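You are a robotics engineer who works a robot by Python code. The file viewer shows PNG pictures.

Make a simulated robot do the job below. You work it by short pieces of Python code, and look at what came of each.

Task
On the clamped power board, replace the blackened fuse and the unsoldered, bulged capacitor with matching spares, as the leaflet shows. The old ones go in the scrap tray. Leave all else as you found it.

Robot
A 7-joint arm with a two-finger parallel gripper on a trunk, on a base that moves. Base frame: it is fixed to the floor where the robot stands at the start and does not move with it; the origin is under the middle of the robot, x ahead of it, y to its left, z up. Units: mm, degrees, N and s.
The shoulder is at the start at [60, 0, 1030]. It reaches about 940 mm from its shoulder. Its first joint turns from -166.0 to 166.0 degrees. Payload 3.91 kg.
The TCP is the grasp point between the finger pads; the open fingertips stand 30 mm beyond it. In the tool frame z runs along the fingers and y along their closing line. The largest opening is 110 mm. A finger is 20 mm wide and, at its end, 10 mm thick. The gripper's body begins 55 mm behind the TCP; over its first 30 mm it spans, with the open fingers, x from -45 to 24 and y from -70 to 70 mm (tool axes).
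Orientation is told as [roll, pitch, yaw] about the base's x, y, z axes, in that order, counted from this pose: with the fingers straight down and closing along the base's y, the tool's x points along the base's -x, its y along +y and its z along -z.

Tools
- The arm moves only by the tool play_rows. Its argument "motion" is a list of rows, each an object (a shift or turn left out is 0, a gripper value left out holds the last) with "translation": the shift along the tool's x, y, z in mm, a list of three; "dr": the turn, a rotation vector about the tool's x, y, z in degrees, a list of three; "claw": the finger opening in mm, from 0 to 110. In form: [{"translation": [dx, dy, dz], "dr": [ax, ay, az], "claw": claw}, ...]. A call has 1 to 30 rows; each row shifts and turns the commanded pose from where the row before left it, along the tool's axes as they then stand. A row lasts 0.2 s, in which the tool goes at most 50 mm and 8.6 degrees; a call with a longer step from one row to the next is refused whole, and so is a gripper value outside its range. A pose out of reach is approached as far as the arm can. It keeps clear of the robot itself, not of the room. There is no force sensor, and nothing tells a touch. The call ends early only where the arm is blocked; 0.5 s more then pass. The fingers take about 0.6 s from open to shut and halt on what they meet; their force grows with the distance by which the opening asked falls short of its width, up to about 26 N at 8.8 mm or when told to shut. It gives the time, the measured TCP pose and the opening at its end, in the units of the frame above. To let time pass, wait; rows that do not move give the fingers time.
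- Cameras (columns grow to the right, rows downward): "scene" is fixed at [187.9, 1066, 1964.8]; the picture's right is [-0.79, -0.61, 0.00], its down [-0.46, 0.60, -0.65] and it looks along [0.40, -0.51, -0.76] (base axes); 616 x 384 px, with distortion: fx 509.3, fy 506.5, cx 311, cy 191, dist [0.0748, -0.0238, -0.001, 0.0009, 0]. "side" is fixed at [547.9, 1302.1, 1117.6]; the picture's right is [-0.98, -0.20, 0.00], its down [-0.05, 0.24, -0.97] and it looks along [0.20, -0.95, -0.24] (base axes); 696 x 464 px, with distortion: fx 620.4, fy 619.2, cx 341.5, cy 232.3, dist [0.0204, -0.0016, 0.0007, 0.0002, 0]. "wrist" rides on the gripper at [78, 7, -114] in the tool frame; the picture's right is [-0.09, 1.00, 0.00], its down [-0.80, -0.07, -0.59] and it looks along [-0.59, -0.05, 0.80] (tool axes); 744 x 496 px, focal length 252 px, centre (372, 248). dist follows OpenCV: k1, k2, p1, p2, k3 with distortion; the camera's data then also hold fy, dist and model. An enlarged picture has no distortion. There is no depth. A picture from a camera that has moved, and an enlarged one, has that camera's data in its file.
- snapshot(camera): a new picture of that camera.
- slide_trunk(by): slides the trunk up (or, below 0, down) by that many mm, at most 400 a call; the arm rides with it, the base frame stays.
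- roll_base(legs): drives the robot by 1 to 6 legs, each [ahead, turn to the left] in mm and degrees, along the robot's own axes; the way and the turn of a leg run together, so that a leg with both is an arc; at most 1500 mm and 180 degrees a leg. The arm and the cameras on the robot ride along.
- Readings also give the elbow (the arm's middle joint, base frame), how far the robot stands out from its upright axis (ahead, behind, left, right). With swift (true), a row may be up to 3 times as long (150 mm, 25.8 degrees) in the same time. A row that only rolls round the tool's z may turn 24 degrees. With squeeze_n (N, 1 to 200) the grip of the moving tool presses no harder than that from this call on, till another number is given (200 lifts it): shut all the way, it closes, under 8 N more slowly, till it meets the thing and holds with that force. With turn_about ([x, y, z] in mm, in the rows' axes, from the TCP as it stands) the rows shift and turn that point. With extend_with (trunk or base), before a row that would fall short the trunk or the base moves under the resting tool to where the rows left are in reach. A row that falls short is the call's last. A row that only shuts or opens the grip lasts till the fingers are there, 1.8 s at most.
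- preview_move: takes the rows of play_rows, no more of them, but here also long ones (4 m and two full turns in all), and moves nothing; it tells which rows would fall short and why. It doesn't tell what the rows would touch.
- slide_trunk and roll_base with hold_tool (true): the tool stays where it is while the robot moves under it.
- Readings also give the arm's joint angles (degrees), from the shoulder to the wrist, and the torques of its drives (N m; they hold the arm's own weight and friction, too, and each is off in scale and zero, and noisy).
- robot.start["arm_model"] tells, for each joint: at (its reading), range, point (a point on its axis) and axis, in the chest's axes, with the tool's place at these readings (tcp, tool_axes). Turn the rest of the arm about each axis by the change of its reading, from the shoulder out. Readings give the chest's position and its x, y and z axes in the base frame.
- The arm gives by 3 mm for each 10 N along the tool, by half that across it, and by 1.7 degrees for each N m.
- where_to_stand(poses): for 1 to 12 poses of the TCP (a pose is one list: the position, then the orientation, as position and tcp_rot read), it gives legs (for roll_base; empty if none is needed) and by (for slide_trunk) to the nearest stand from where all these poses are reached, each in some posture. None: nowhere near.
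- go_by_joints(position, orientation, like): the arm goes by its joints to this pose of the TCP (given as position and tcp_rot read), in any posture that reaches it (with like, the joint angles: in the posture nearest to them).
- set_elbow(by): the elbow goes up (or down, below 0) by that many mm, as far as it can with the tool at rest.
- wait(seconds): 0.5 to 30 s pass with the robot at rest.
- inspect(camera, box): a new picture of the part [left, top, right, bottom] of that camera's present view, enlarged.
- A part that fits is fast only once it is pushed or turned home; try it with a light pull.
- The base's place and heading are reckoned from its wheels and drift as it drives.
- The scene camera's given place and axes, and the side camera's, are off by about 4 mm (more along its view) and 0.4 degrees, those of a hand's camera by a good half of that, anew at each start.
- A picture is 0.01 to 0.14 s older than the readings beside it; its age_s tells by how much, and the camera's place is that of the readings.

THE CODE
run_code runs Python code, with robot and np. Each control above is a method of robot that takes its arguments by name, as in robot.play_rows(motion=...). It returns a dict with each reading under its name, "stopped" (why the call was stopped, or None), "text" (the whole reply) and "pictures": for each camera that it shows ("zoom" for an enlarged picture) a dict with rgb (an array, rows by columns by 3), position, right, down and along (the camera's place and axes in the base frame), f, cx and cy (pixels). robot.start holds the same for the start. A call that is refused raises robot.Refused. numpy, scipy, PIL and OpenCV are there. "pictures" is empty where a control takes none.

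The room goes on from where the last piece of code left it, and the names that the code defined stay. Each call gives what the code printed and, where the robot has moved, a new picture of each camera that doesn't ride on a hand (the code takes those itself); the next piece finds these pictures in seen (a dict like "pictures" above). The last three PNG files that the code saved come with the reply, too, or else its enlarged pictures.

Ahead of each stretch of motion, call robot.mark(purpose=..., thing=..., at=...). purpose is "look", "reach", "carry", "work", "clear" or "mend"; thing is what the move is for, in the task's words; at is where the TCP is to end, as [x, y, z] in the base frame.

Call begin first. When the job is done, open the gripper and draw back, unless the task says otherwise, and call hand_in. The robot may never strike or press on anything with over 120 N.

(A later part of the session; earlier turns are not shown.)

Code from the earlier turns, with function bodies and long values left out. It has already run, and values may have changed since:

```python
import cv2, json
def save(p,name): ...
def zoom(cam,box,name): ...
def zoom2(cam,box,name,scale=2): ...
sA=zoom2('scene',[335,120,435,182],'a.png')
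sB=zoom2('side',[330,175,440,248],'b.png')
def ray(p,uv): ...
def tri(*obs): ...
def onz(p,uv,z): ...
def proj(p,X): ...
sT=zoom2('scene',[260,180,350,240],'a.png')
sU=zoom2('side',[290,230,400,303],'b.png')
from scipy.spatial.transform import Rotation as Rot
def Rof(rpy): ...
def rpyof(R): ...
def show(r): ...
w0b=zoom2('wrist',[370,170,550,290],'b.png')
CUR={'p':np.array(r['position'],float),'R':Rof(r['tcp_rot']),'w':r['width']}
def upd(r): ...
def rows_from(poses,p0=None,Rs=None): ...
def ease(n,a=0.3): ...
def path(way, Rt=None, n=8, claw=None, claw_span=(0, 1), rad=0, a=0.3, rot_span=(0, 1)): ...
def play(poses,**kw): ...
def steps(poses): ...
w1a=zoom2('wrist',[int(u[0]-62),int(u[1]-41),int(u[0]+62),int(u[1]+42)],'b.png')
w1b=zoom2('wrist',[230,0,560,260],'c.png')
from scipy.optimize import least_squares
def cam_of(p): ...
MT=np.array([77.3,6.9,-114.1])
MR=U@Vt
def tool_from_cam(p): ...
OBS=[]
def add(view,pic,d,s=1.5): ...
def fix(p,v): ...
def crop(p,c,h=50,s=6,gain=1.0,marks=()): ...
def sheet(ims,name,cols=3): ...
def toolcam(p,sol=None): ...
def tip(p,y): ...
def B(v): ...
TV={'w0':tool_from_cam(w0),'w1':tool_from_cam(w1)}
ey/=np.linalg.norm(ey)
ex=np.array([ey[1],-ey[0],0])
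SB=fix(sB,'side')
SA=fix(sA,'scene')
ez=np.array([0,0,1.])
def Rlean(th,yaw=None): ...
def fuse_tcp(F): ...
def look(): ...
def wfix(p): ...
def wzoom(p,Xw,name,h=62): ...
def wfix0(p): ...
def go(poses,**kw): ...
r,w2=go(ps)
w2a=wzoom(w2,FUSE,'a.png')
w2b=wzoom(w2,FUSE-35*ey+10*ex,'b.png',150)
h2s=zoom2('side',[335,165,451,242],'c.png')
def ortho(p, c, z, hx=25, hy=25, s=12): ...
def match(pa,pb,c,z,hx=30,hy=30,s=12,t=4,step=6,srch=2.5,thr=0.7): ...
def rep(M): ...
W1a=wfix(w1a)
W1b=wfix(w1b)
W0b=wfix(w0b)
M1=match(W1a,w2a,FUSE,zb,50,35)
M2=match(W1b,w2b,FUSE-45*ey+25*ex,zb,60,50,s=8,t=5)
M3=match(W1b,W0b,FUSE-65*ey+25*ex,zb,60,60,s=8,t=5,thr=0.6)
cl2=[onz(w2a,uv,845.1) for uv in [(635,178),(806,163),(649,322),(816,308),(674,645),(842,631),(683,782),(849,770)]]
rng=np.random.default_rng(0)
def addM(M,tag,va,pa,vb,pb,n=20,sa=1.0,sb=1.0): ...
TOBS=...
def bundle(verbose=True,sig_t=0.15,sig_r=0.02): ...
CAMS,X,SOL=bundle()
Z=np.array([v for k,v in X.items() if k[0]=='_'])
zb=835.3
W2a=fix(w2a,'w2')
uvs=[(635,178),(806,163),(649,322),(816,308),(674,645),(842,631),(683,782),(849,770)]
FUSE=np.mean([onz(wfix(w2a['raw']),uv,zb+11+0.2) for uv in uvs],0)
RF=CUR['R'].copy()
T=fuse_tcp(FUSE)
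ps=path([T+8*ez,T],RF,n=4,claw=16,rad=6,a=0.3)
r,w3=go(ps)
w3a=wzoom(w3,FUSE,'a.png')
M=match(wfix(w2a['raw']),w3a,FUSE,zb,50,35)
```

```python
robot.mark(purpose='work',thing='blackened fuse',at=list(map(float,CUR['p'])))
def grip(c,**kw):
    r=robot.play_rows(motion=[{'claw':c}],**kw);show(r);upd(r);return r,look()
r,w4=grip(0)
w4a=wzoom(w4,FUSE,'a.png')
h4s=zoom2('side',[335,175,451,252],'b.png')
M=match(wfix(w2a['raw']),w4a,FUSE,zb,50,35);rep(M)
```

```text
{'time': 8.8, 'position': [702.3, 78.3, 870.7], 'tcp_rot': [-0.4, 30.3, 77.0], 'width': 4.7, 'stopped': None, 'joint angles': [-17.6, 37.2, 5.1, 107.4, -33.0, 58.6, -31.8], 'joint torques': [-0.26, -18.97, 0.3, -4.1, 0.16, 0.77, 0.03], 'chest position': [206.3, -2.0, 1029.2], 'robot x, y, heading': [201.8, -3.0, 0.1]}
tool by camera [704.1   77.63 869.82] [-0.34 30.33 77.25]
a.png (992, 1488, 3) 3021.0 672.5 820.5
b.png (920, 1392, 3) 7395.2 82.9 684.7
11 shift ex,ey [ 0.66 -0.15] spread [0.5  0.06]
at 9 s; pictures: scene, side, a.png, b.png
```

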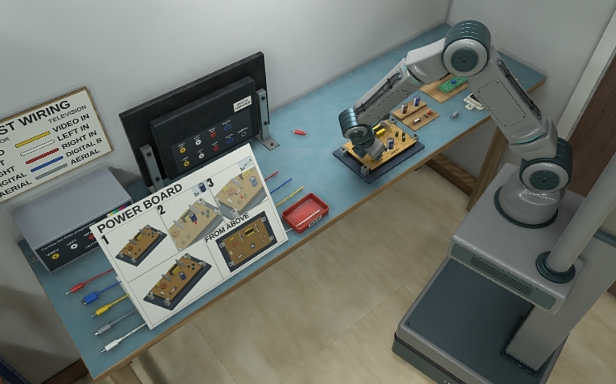

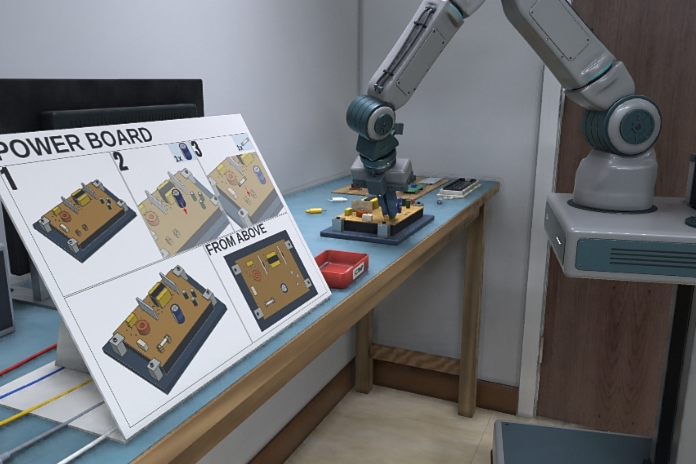

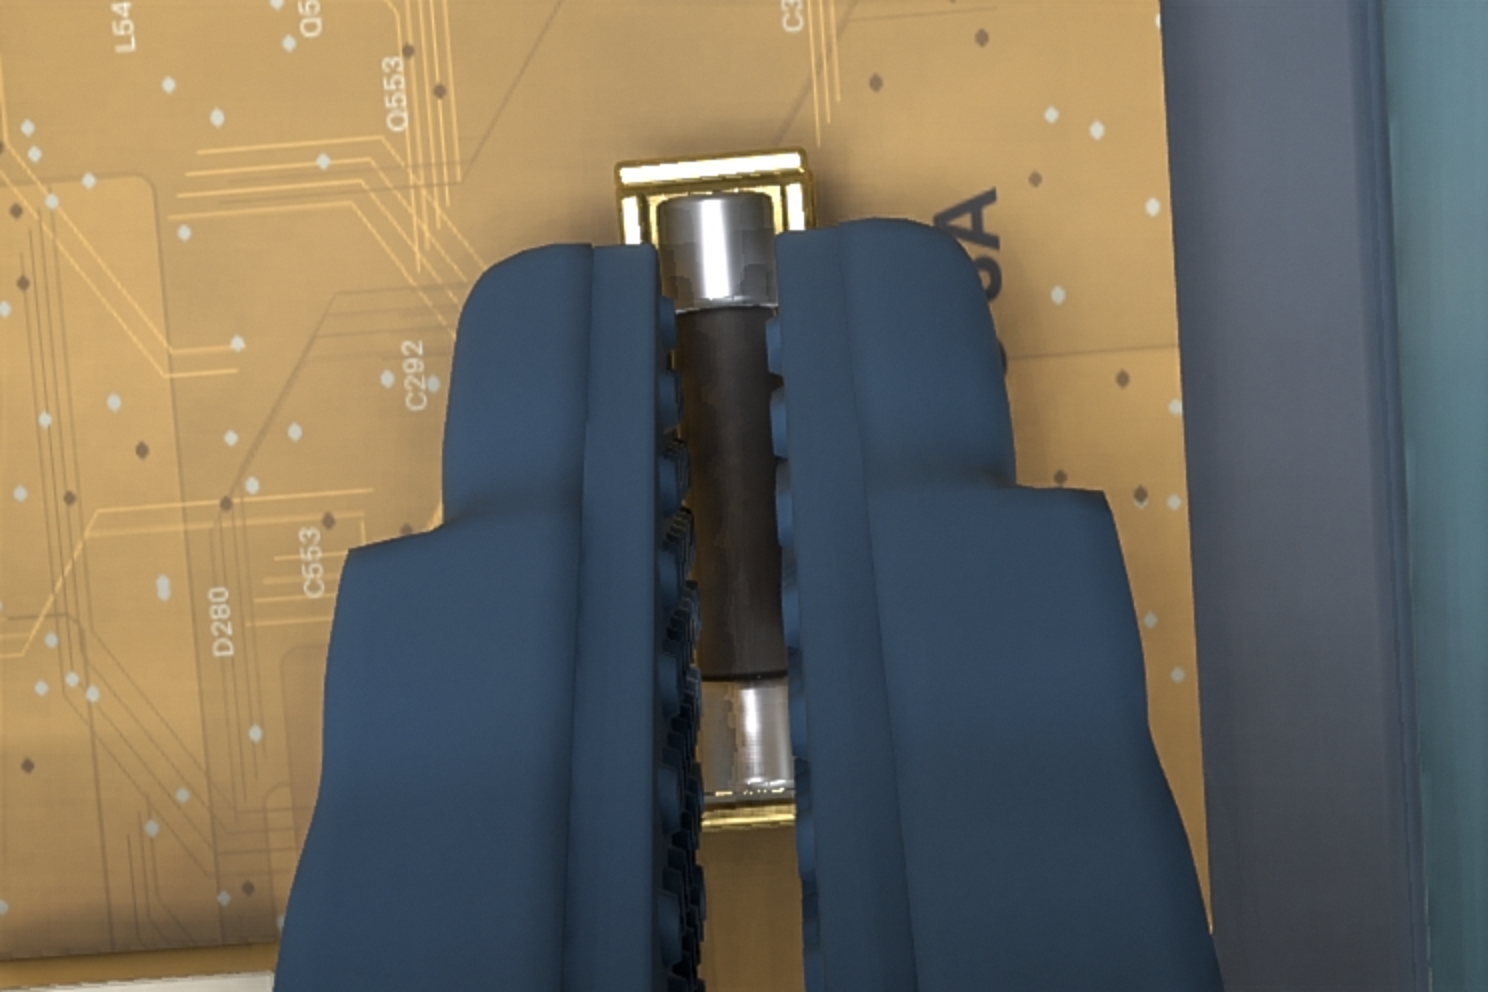

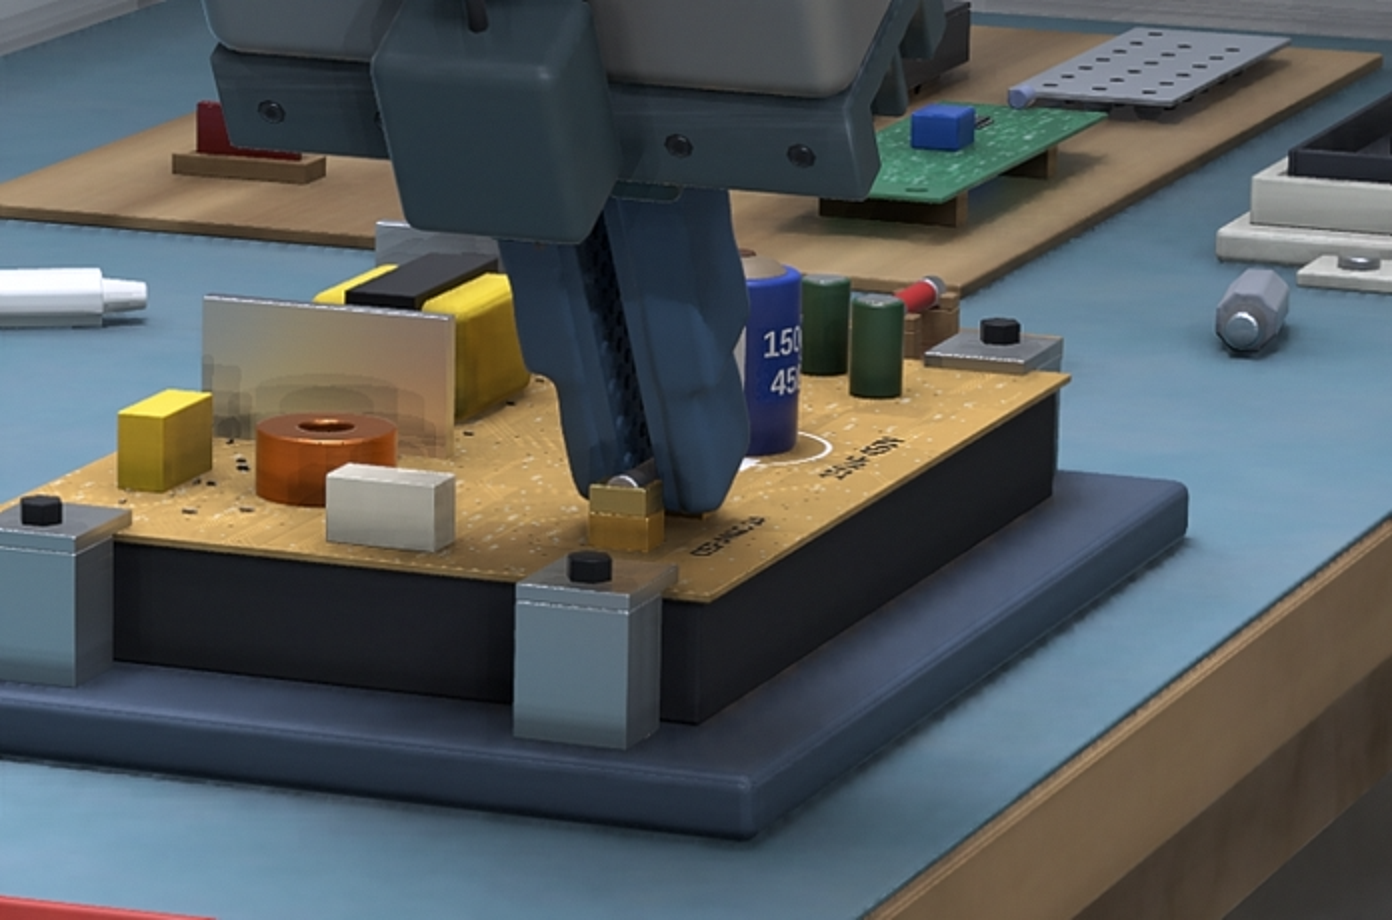

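```python
p0=CUR['p'].copy()
robot.mark(purpose='work',thing='blackened fuse',at=list(map(float,p0+30*ez)))
ps=[(p0+h*ez,CUR['R'],None) for h in (1.5,4,7,11,17,25,30)]
r,w5=go(ps)
w5a=wzoom(w5,FUSE+15*ez,'a.png')
h5s=zoom2('side',[335,165,451,242],'b.png')
```

```text
{'time': 10.5, 'position': [700.8, 78.4, 899.5], 'tcp_rot': [-0.2, 30.3, 77.3], 'width': 4.8, 'stopped': None, 'joint angles': [-17.1, 34.0, 5.7, 107.0, -31.8, 61.9, -34.0], 'joint torques': [0.03, -18.85, -0.1, -5.88, -0.33, 0.59, 0.01], 'chest position': [205.9, -2.0, 1029.2], 'robot x, y, heading': [201.8, -3.0, 0.1]}
tool by camera [701.76  77.35 900.09] [-0.18 30.39 77.24]
error to aim [-2.34 -0.28  0.27] [-0.03  0.15 -0.09]
a.png (992, 1488, 3) 3021.0 708.5 808.5
b.png (920, 1392, 3) 7395.2 82.9 804.1
at 11 s; pictures: scene, side, a.png, b.png
```

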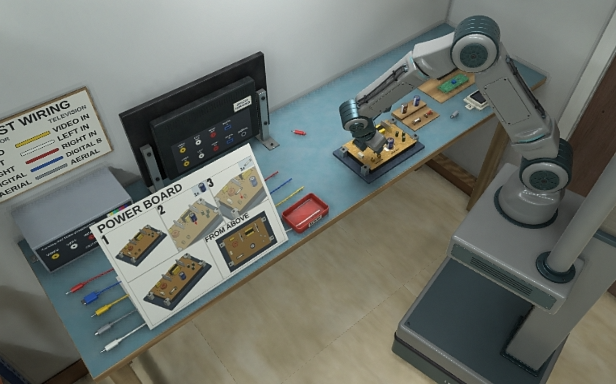

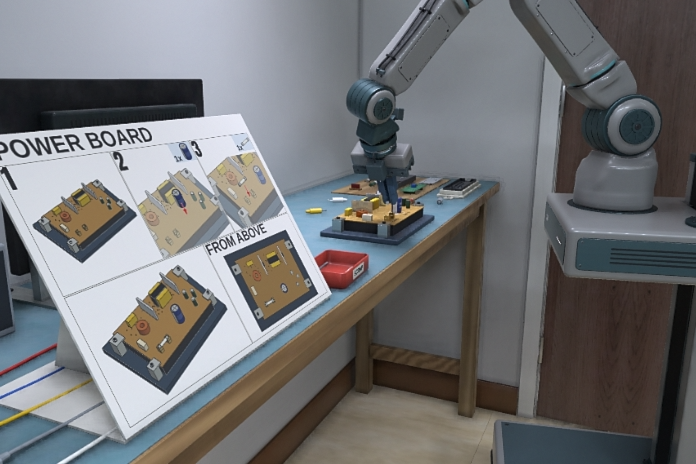

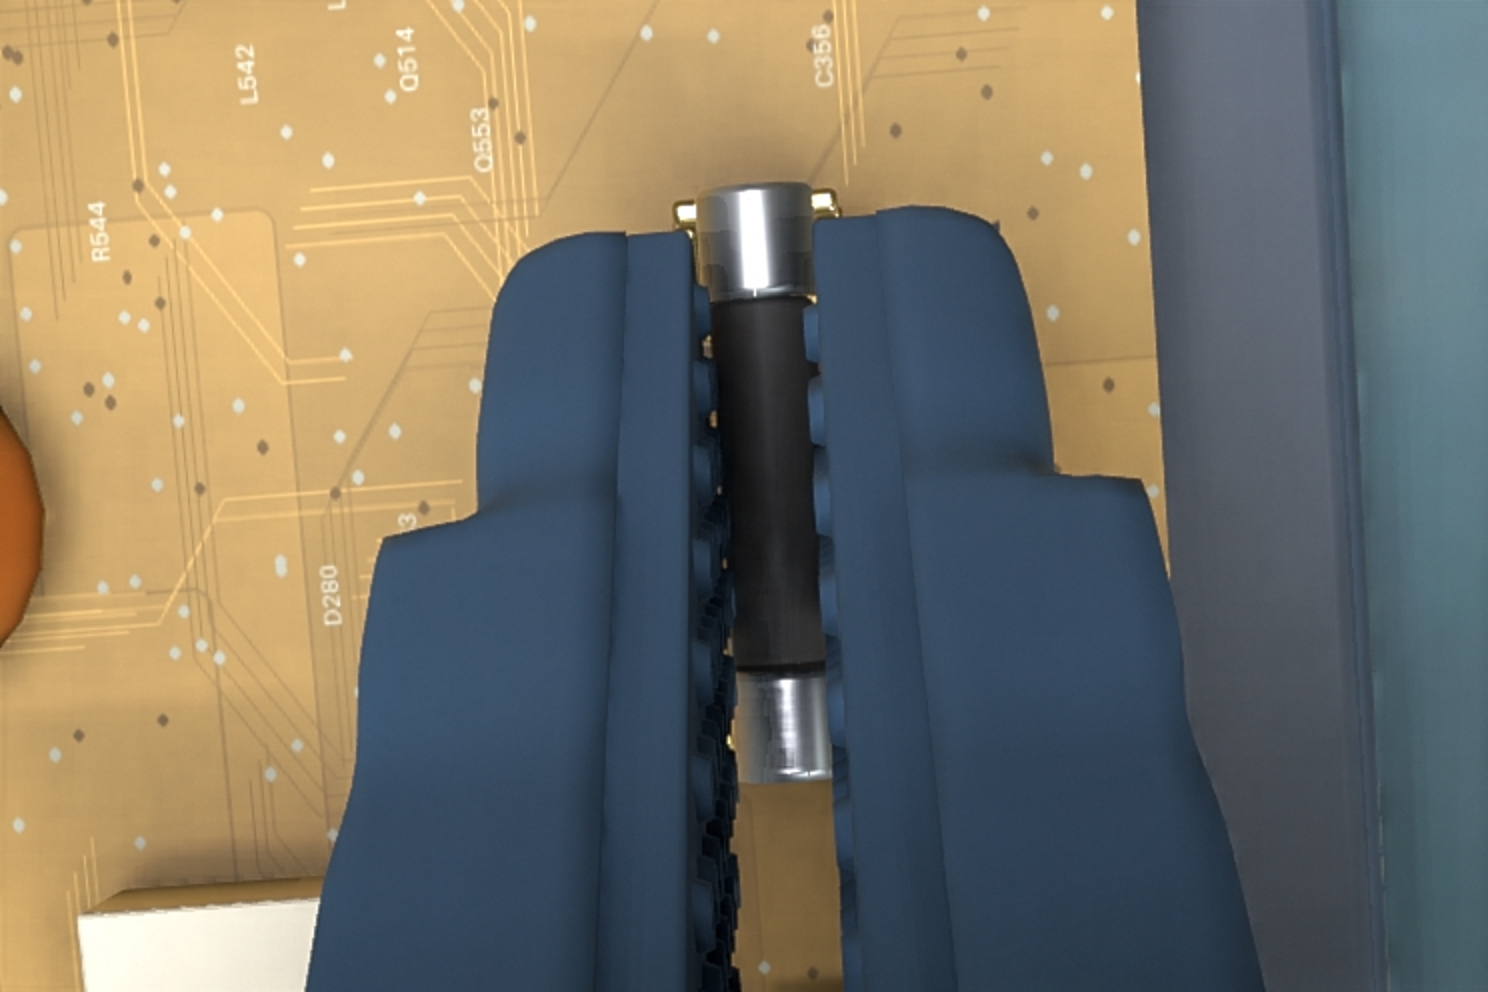

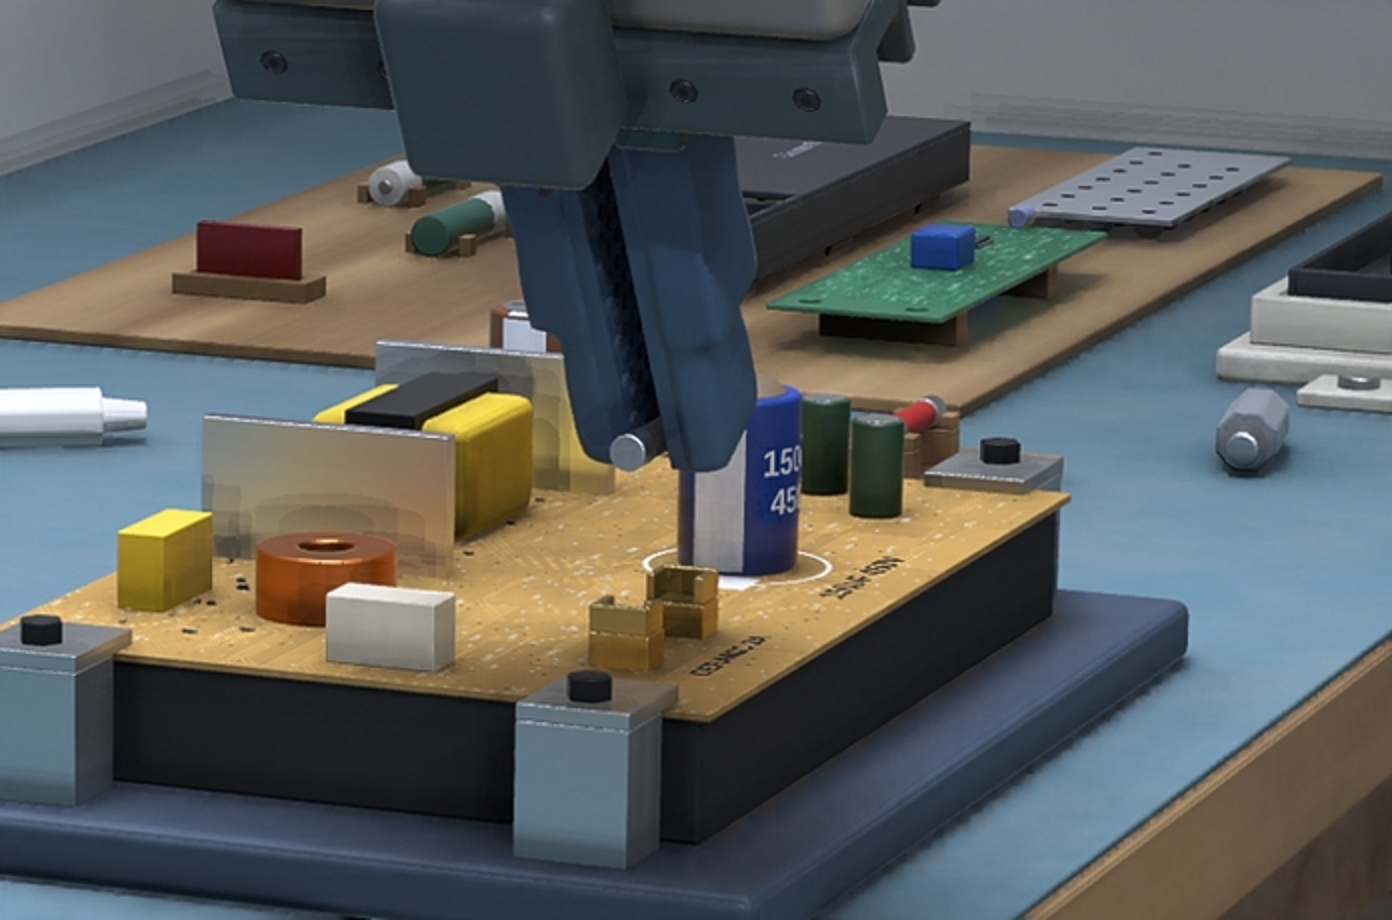

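```python
ST=fix(sT,'scene');SU=fix(sU,'side')
print('leaflet corner',tri((ST,(404,768)),(SU,(529,803))))
print('label',tri((ST,(826,444)),(SU,(930,398))),tri((ST,(662,606)),(SU,(799,624))))
k1=zoom2('scene',[200,120,330,250],'a.png');k2=zoom2('side',[200,100,400,320],'b.png')
for zt in (833,835):
    print([onz(ST,uv,zt).round(1) for uv in [(545,622),(914,340),(693,168),(323,430)]])
print([onz(SU,uv,834).round(1) for uv in [(680,548),(985,308),(480,250)]])
```

```text
leaflet corner (array([735.1856, 455.7766, 805.1659]), [0.6, 0.6])
label (array([707.9179, 339.3666, 822.7857]), [0.33, 0.33]) (array([716.2163, 388.0333, 807.0251]), [0.06, 0.06])
a.png (770, 1232, 3) 3004.2 886.9 420.5
b.png (920, 1392, 3) 2589.0 869.3 553.3
[array([721.6, 422.2, 833. ]), array([705. , 310.2, 833. ]), array([775.1, 300.4, 833. ]), array([793.3, 410.9, 833. ])]
[array([720.7, 423.3, 835. ]), array([704.1, 311.6, 835. ]), array([774.1, 301.8, 835. ]), array([792.2, 412.1, 835. ])]
[array([720.3, 443.3, 834. ]), array([702. , 333.9, 834. ]), array([772.8, 320.8, 834. ])]
at 11 s; pictures: a.png, b.png
```

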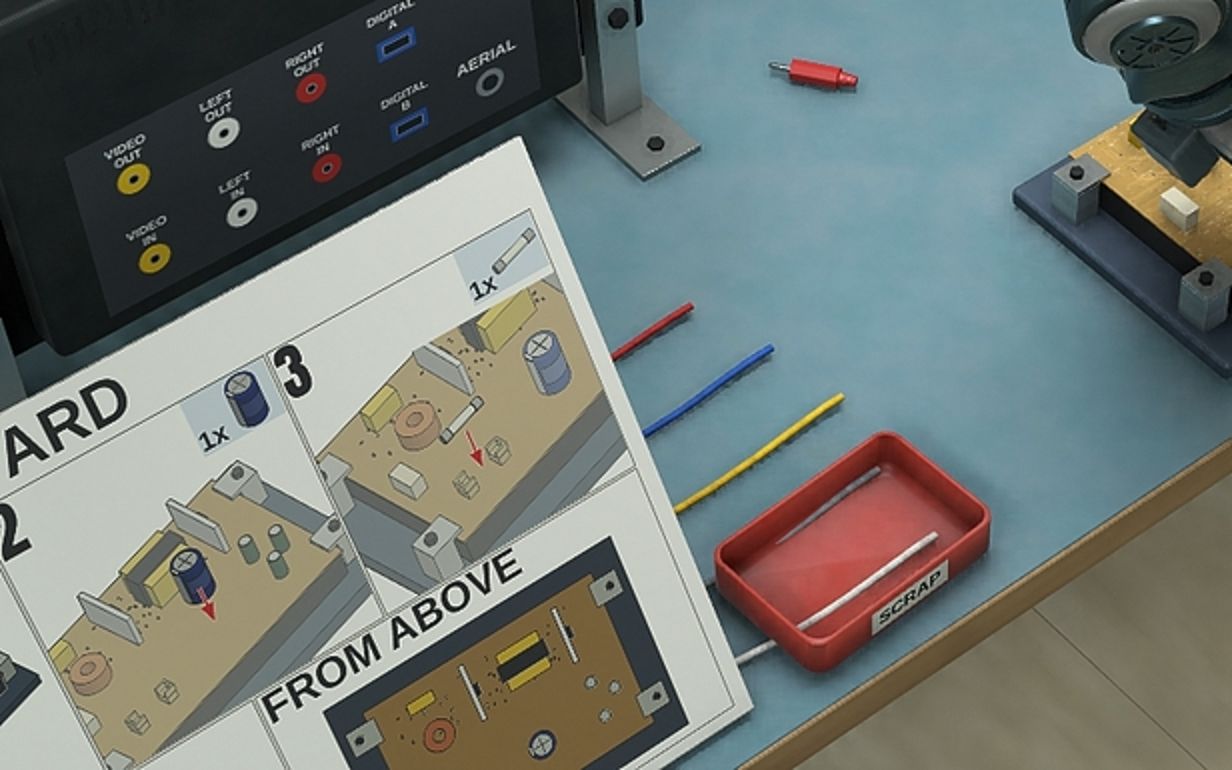

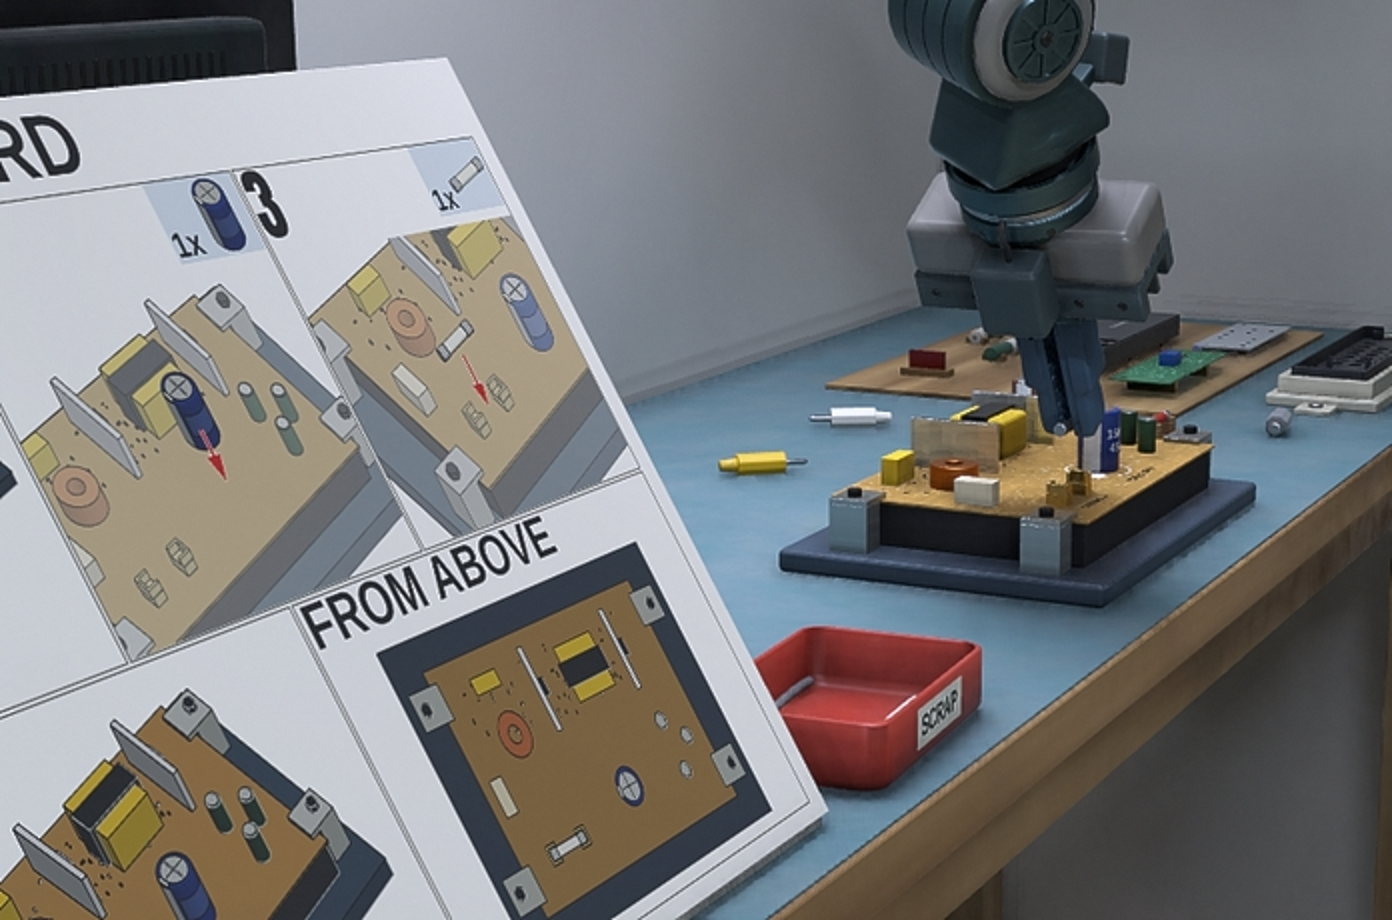

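```python
K1=fix(k1,'scene');K2=fix(k2,'side')
print('top',tri((K1,(521,136)),(K2,(446,58))),'bottom',tri((K1,(753,706)),(K2,(828,814))))
rim=[tri((ST,a),(SU,b))[0] for a,b in [((545,622),(680,548)),((914,340),(985,308)),((693,168),(480,250))]];print(rim)
rim=[onz(ST,uv,828) for uv in [(545,622),(914,340),(693,168),(323,430)]];TRAY=np.mean(rim,0);print(rim,TRAY)
print('tray foot',onz(SU,(640,745),799),onz(ST,(545,686),799), 'table',tri((SA,(1101,345)),(SB,(1313,562))))
```

```text
top (array([ 882.8186,  420.0779, 1063.6265]), [0.23, 0.23]) bottom (array([736.7692, 453.1003, 802.9846]), [0.29, 0.29])
[array([725.2996, 417.9347, 825.6543]), array([707.2815, 305.8712, 826.1893]), array([778.3782, 296.2888, 826.9538])]
[array([723.989 , 419.3045, 828.    ]), array([707.3357, 306.8948, 828.    ]), array([777.7345, 297.0145, 828.    ]), array([795.9979, 408.0312, 828.    ])] [751.2643 357.8112 828.    ]
tray foot [731.0037 414.6963 799.    ] [726.7938 416.4892 799.    ] table (array([ 619.9031, -100.1109,  800.2818]), [0.14, 0.14])
at 11 s; pictures: none, as the robot has not moved
```

```python
ety=np.array([np.cos(np.radians(81)),np.sin(np.radians(81)),0])
TRAY=np.array([751.5,357,802.])
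T=TRAY-22*ety;T[2]=839.5
robot.mark(purpose='carry',thing='blackened fuse',at=list(map(float,T)))
ps=path([[T[0],T[1],895],T],Rlean(15),n=12,rad=38,a=0.35,rot_span=(0,0.75))
pv=robot.preview_move(motion=steps(ps))['text'];print(pv)
if 'every row is in reach' in pv:
    r,w6=go(ps)
    w6a=wzoom(w6,T-30*ez,'a.png',120)
    h6s=zoom2('side',[280,200,420,293],'b.png')
```

```text
steps [4.6, 13.9, 23.1, 32.4, 38.9, 38.9, 38.9, 38.9, 31.1, 22.9, 13.9, 4.6] [0.3, 0.9, 1.6, 2.2, 2.6, 2.6, 2.6, 2.5, 0.0, 0.0, 0.0, 0.0] [None, None, None, None, None, None, None, None, None, None, None, None]
every row is in reach
{'time': 13.4, 'position': [749.7, 337.6, 840.8], 'tcp_rot': [-0.1, 14.8, 77.2], 'width': 4.8, 'stopped': None, 'joint angles': [-30.5, 54.9, 13.4, 73.2, -22.0, 66.5, -26.5], 'joint torques': [0.61, -25.64, 1.2, -6.37, -0.18, 0.25, 0.0], 'chest position': [206.1, -1.9, 1029.2], 'robot x, y, heading': [201.8, -3.0, 0.1]}
tool by camera [750.46 337.46 841.34] [-0.03 14.93 77.29]
error to aim [2.4  2.19 1.84] [ 0.07 -0.04  0.16]
a.png (992, 1488, 3) 1560.8 694.9 682.5
b.png (920, 1392, 3) 6120.6 612.7 319.7
at 13 s; pictures: scene, side, a.png, b.png
```

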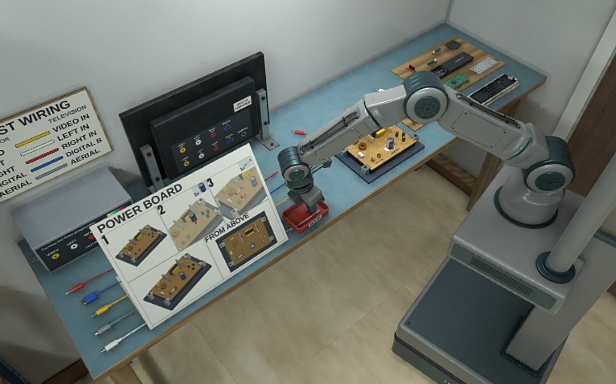

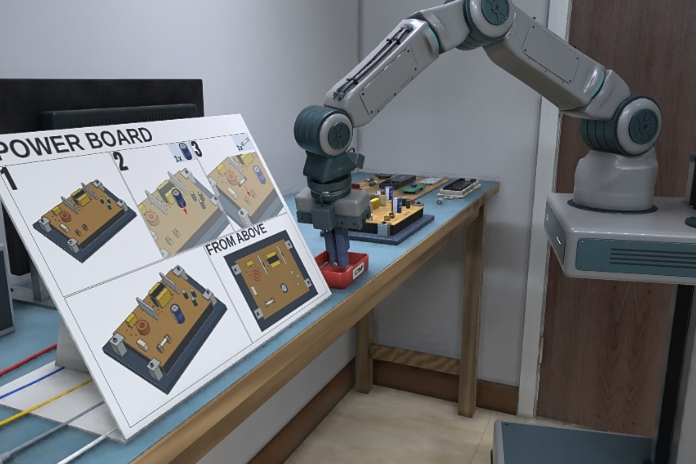

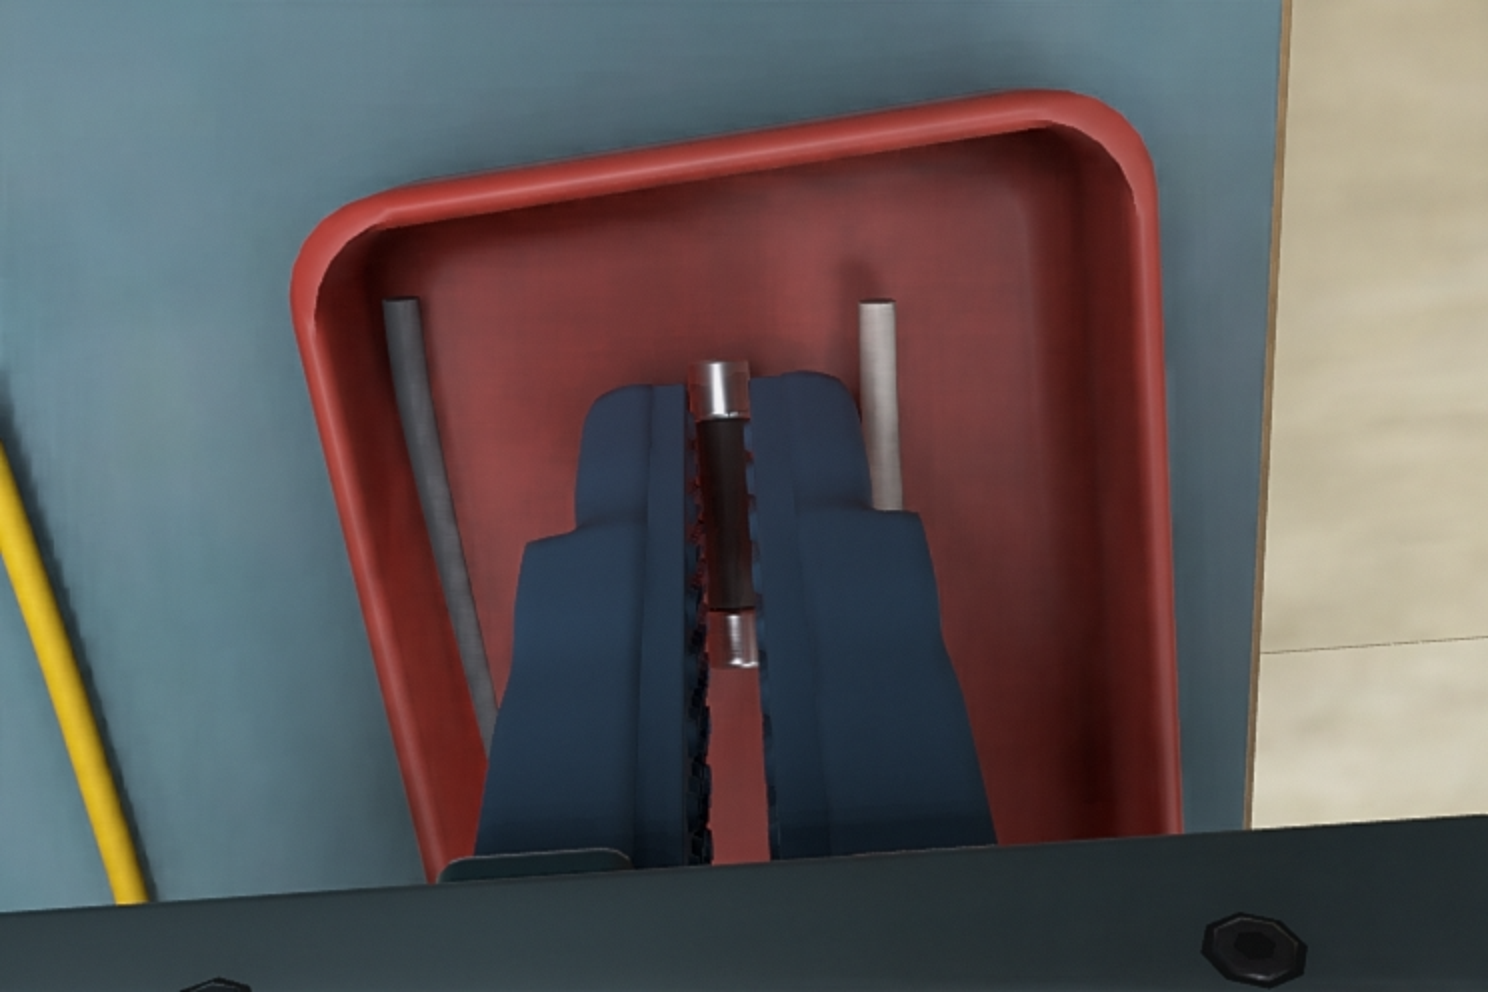

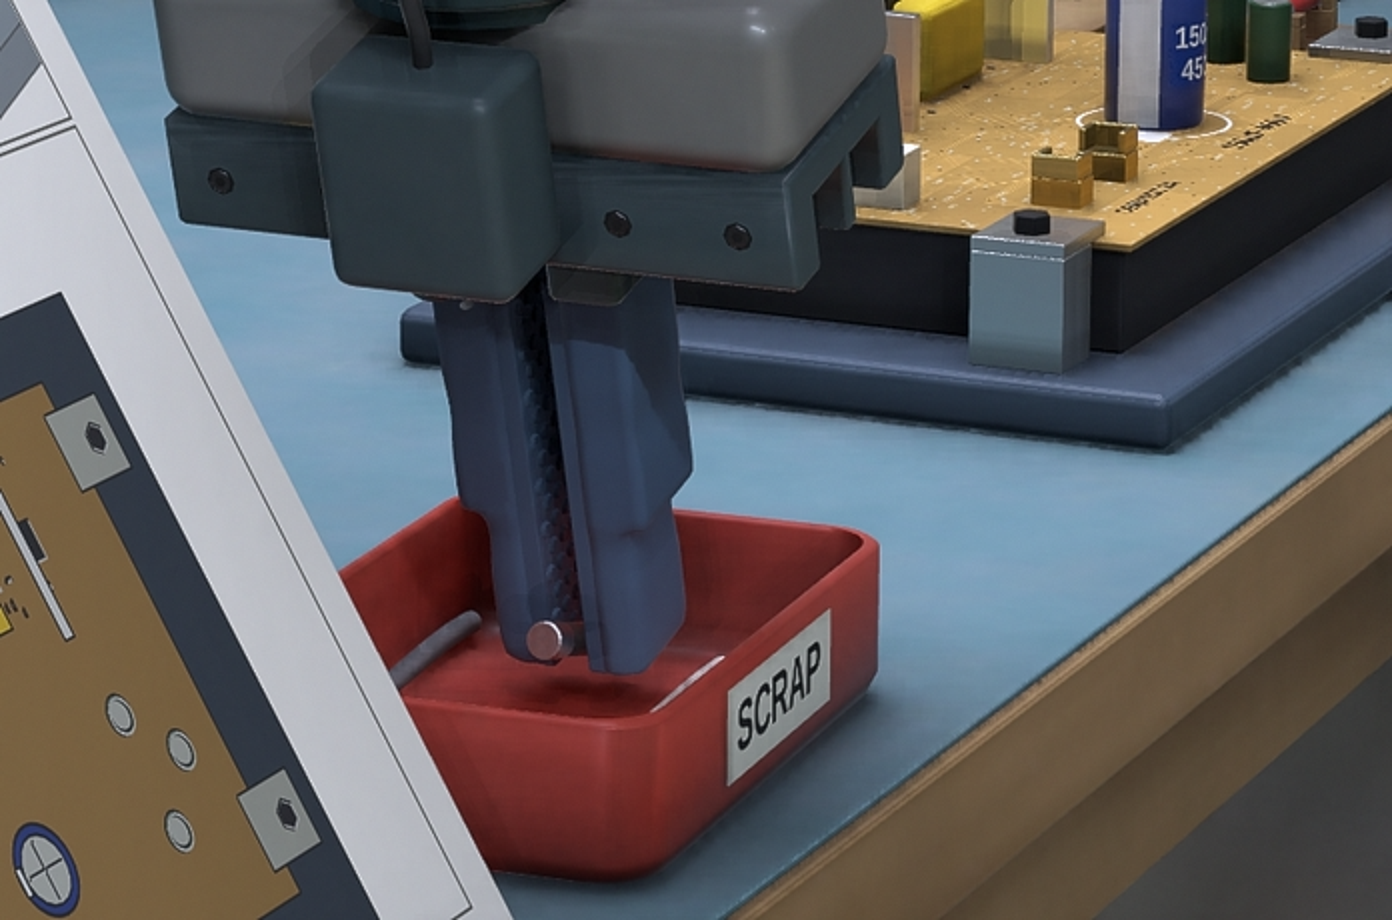

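```python
p0=CUR['p'].copy()
robot.mark(purpose='carry',thing='blackened fuse',at=list(map(float,p0-3*ez)))
r=robot.play_rows(motion=rows_from([(p0-3*ez,CUR['R'],None)])+[{'claw':14}]);show(r);CUR['w']=r['width'];_=look()
CAP=np.array([696.6,-2.8,zb])
T=CAP+np.array([0,0,912-zb])
robot.mark(purpose='reach',thing='bulged capacitor',at=list(map(float,T)))
p0=CUR['p'].copy()
ps=path([[p0[0],p0[1],915],[CAP[0]+8,CAP[1]+35,922],T],Rlean(0),n=14,rad=[45,30],a=0.3,claw=36,claw_span=(0.2,0.7),rot_span=(0.1,0.85))
pv=robot.preview_move(motion=steps(ps))['text'];print(pv)
if 'every row is in reach' in pv:
    r,w7=go(ps)
    w7a=wzoom(w7,CAP+15*ez,'a.png',62)
    w7b=wzoom(w7,CAP-10*ey+10*ex,'b.png',160)
    h7c=zoom2('scene',[260,180,350,240],'c.png')
```

```text
{'time': 14.0, 'position': [748.6, 336.5, 837.1], 'tcp_rot': [-0.1, 14.8, 77.2], 'width': 13.7, 'stopped': None, 'joint angles': [-30.5, 55.1, 13.4, 73.6, -22.0, 65.9, -26.3], 'joint torques': [0.3, -25.6, 1.28, -6.49, -0.15, 0.27, 0.04], 'chest position': [206.0, -1.9, 1029.2], 'robot x, y, heading': [201.8, -3.0, 0.1]}
tool by camera [750.09 335.26 837.55] [-0.08 15.06 77.31]
steps [4.9, 14.7, 24.5, 33.1, 40.7, 41.2, 41.2, 41.2, 41.2, 41.2, 34.3, 24.5, 14.7, 4.9] [0.0, 0.0, 0.2, 1.7, 2.0, 2.0, 2.0, 2.0, 2.0, 2.0, 0.9, 0.0, 0.0, 0.0] [None, None, None, None, 17.99, 22.53, 27.08, 31.63, 36.0, 36.0, 36.0, 36.0, 36.0, 36.0]
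every row is in reach
{'time': 17.2, 'position': [694.5, -2.8, 907.5], 'tcp_rot': [0.3, -0.1, 77.0], 'width': 36.2, 'stopped': None, 'joint angles': [14.7, 24.0, 17.2, 118.7, -10.6, 39.0, -67.6], 'joint torques': [0.24, -15.58, 0.58, -5.82, -0.15, 0.05, 0.04], 'chest position': [206.1, -2.1, 1029.2], 'robot x, y, heading': [201.8, -3.0, 0.1]}
tool by camera [694.35  -2.04 908.52] [ 0.32 -0.12 77.07]
error to aim [-2.25  0.76 -3.48] [ 0.18  0.29 -0.07]
a.png (992, 1488, 3) 3021.0 744.5 1156.5
b.png (992, 1488, 3) 1167.0 814.1 839.5
c.png (770, 1232, 3) 6500.8 693.1 141.7
at 17 s; pictures: scene, side, a.png, b.png, c.png
```

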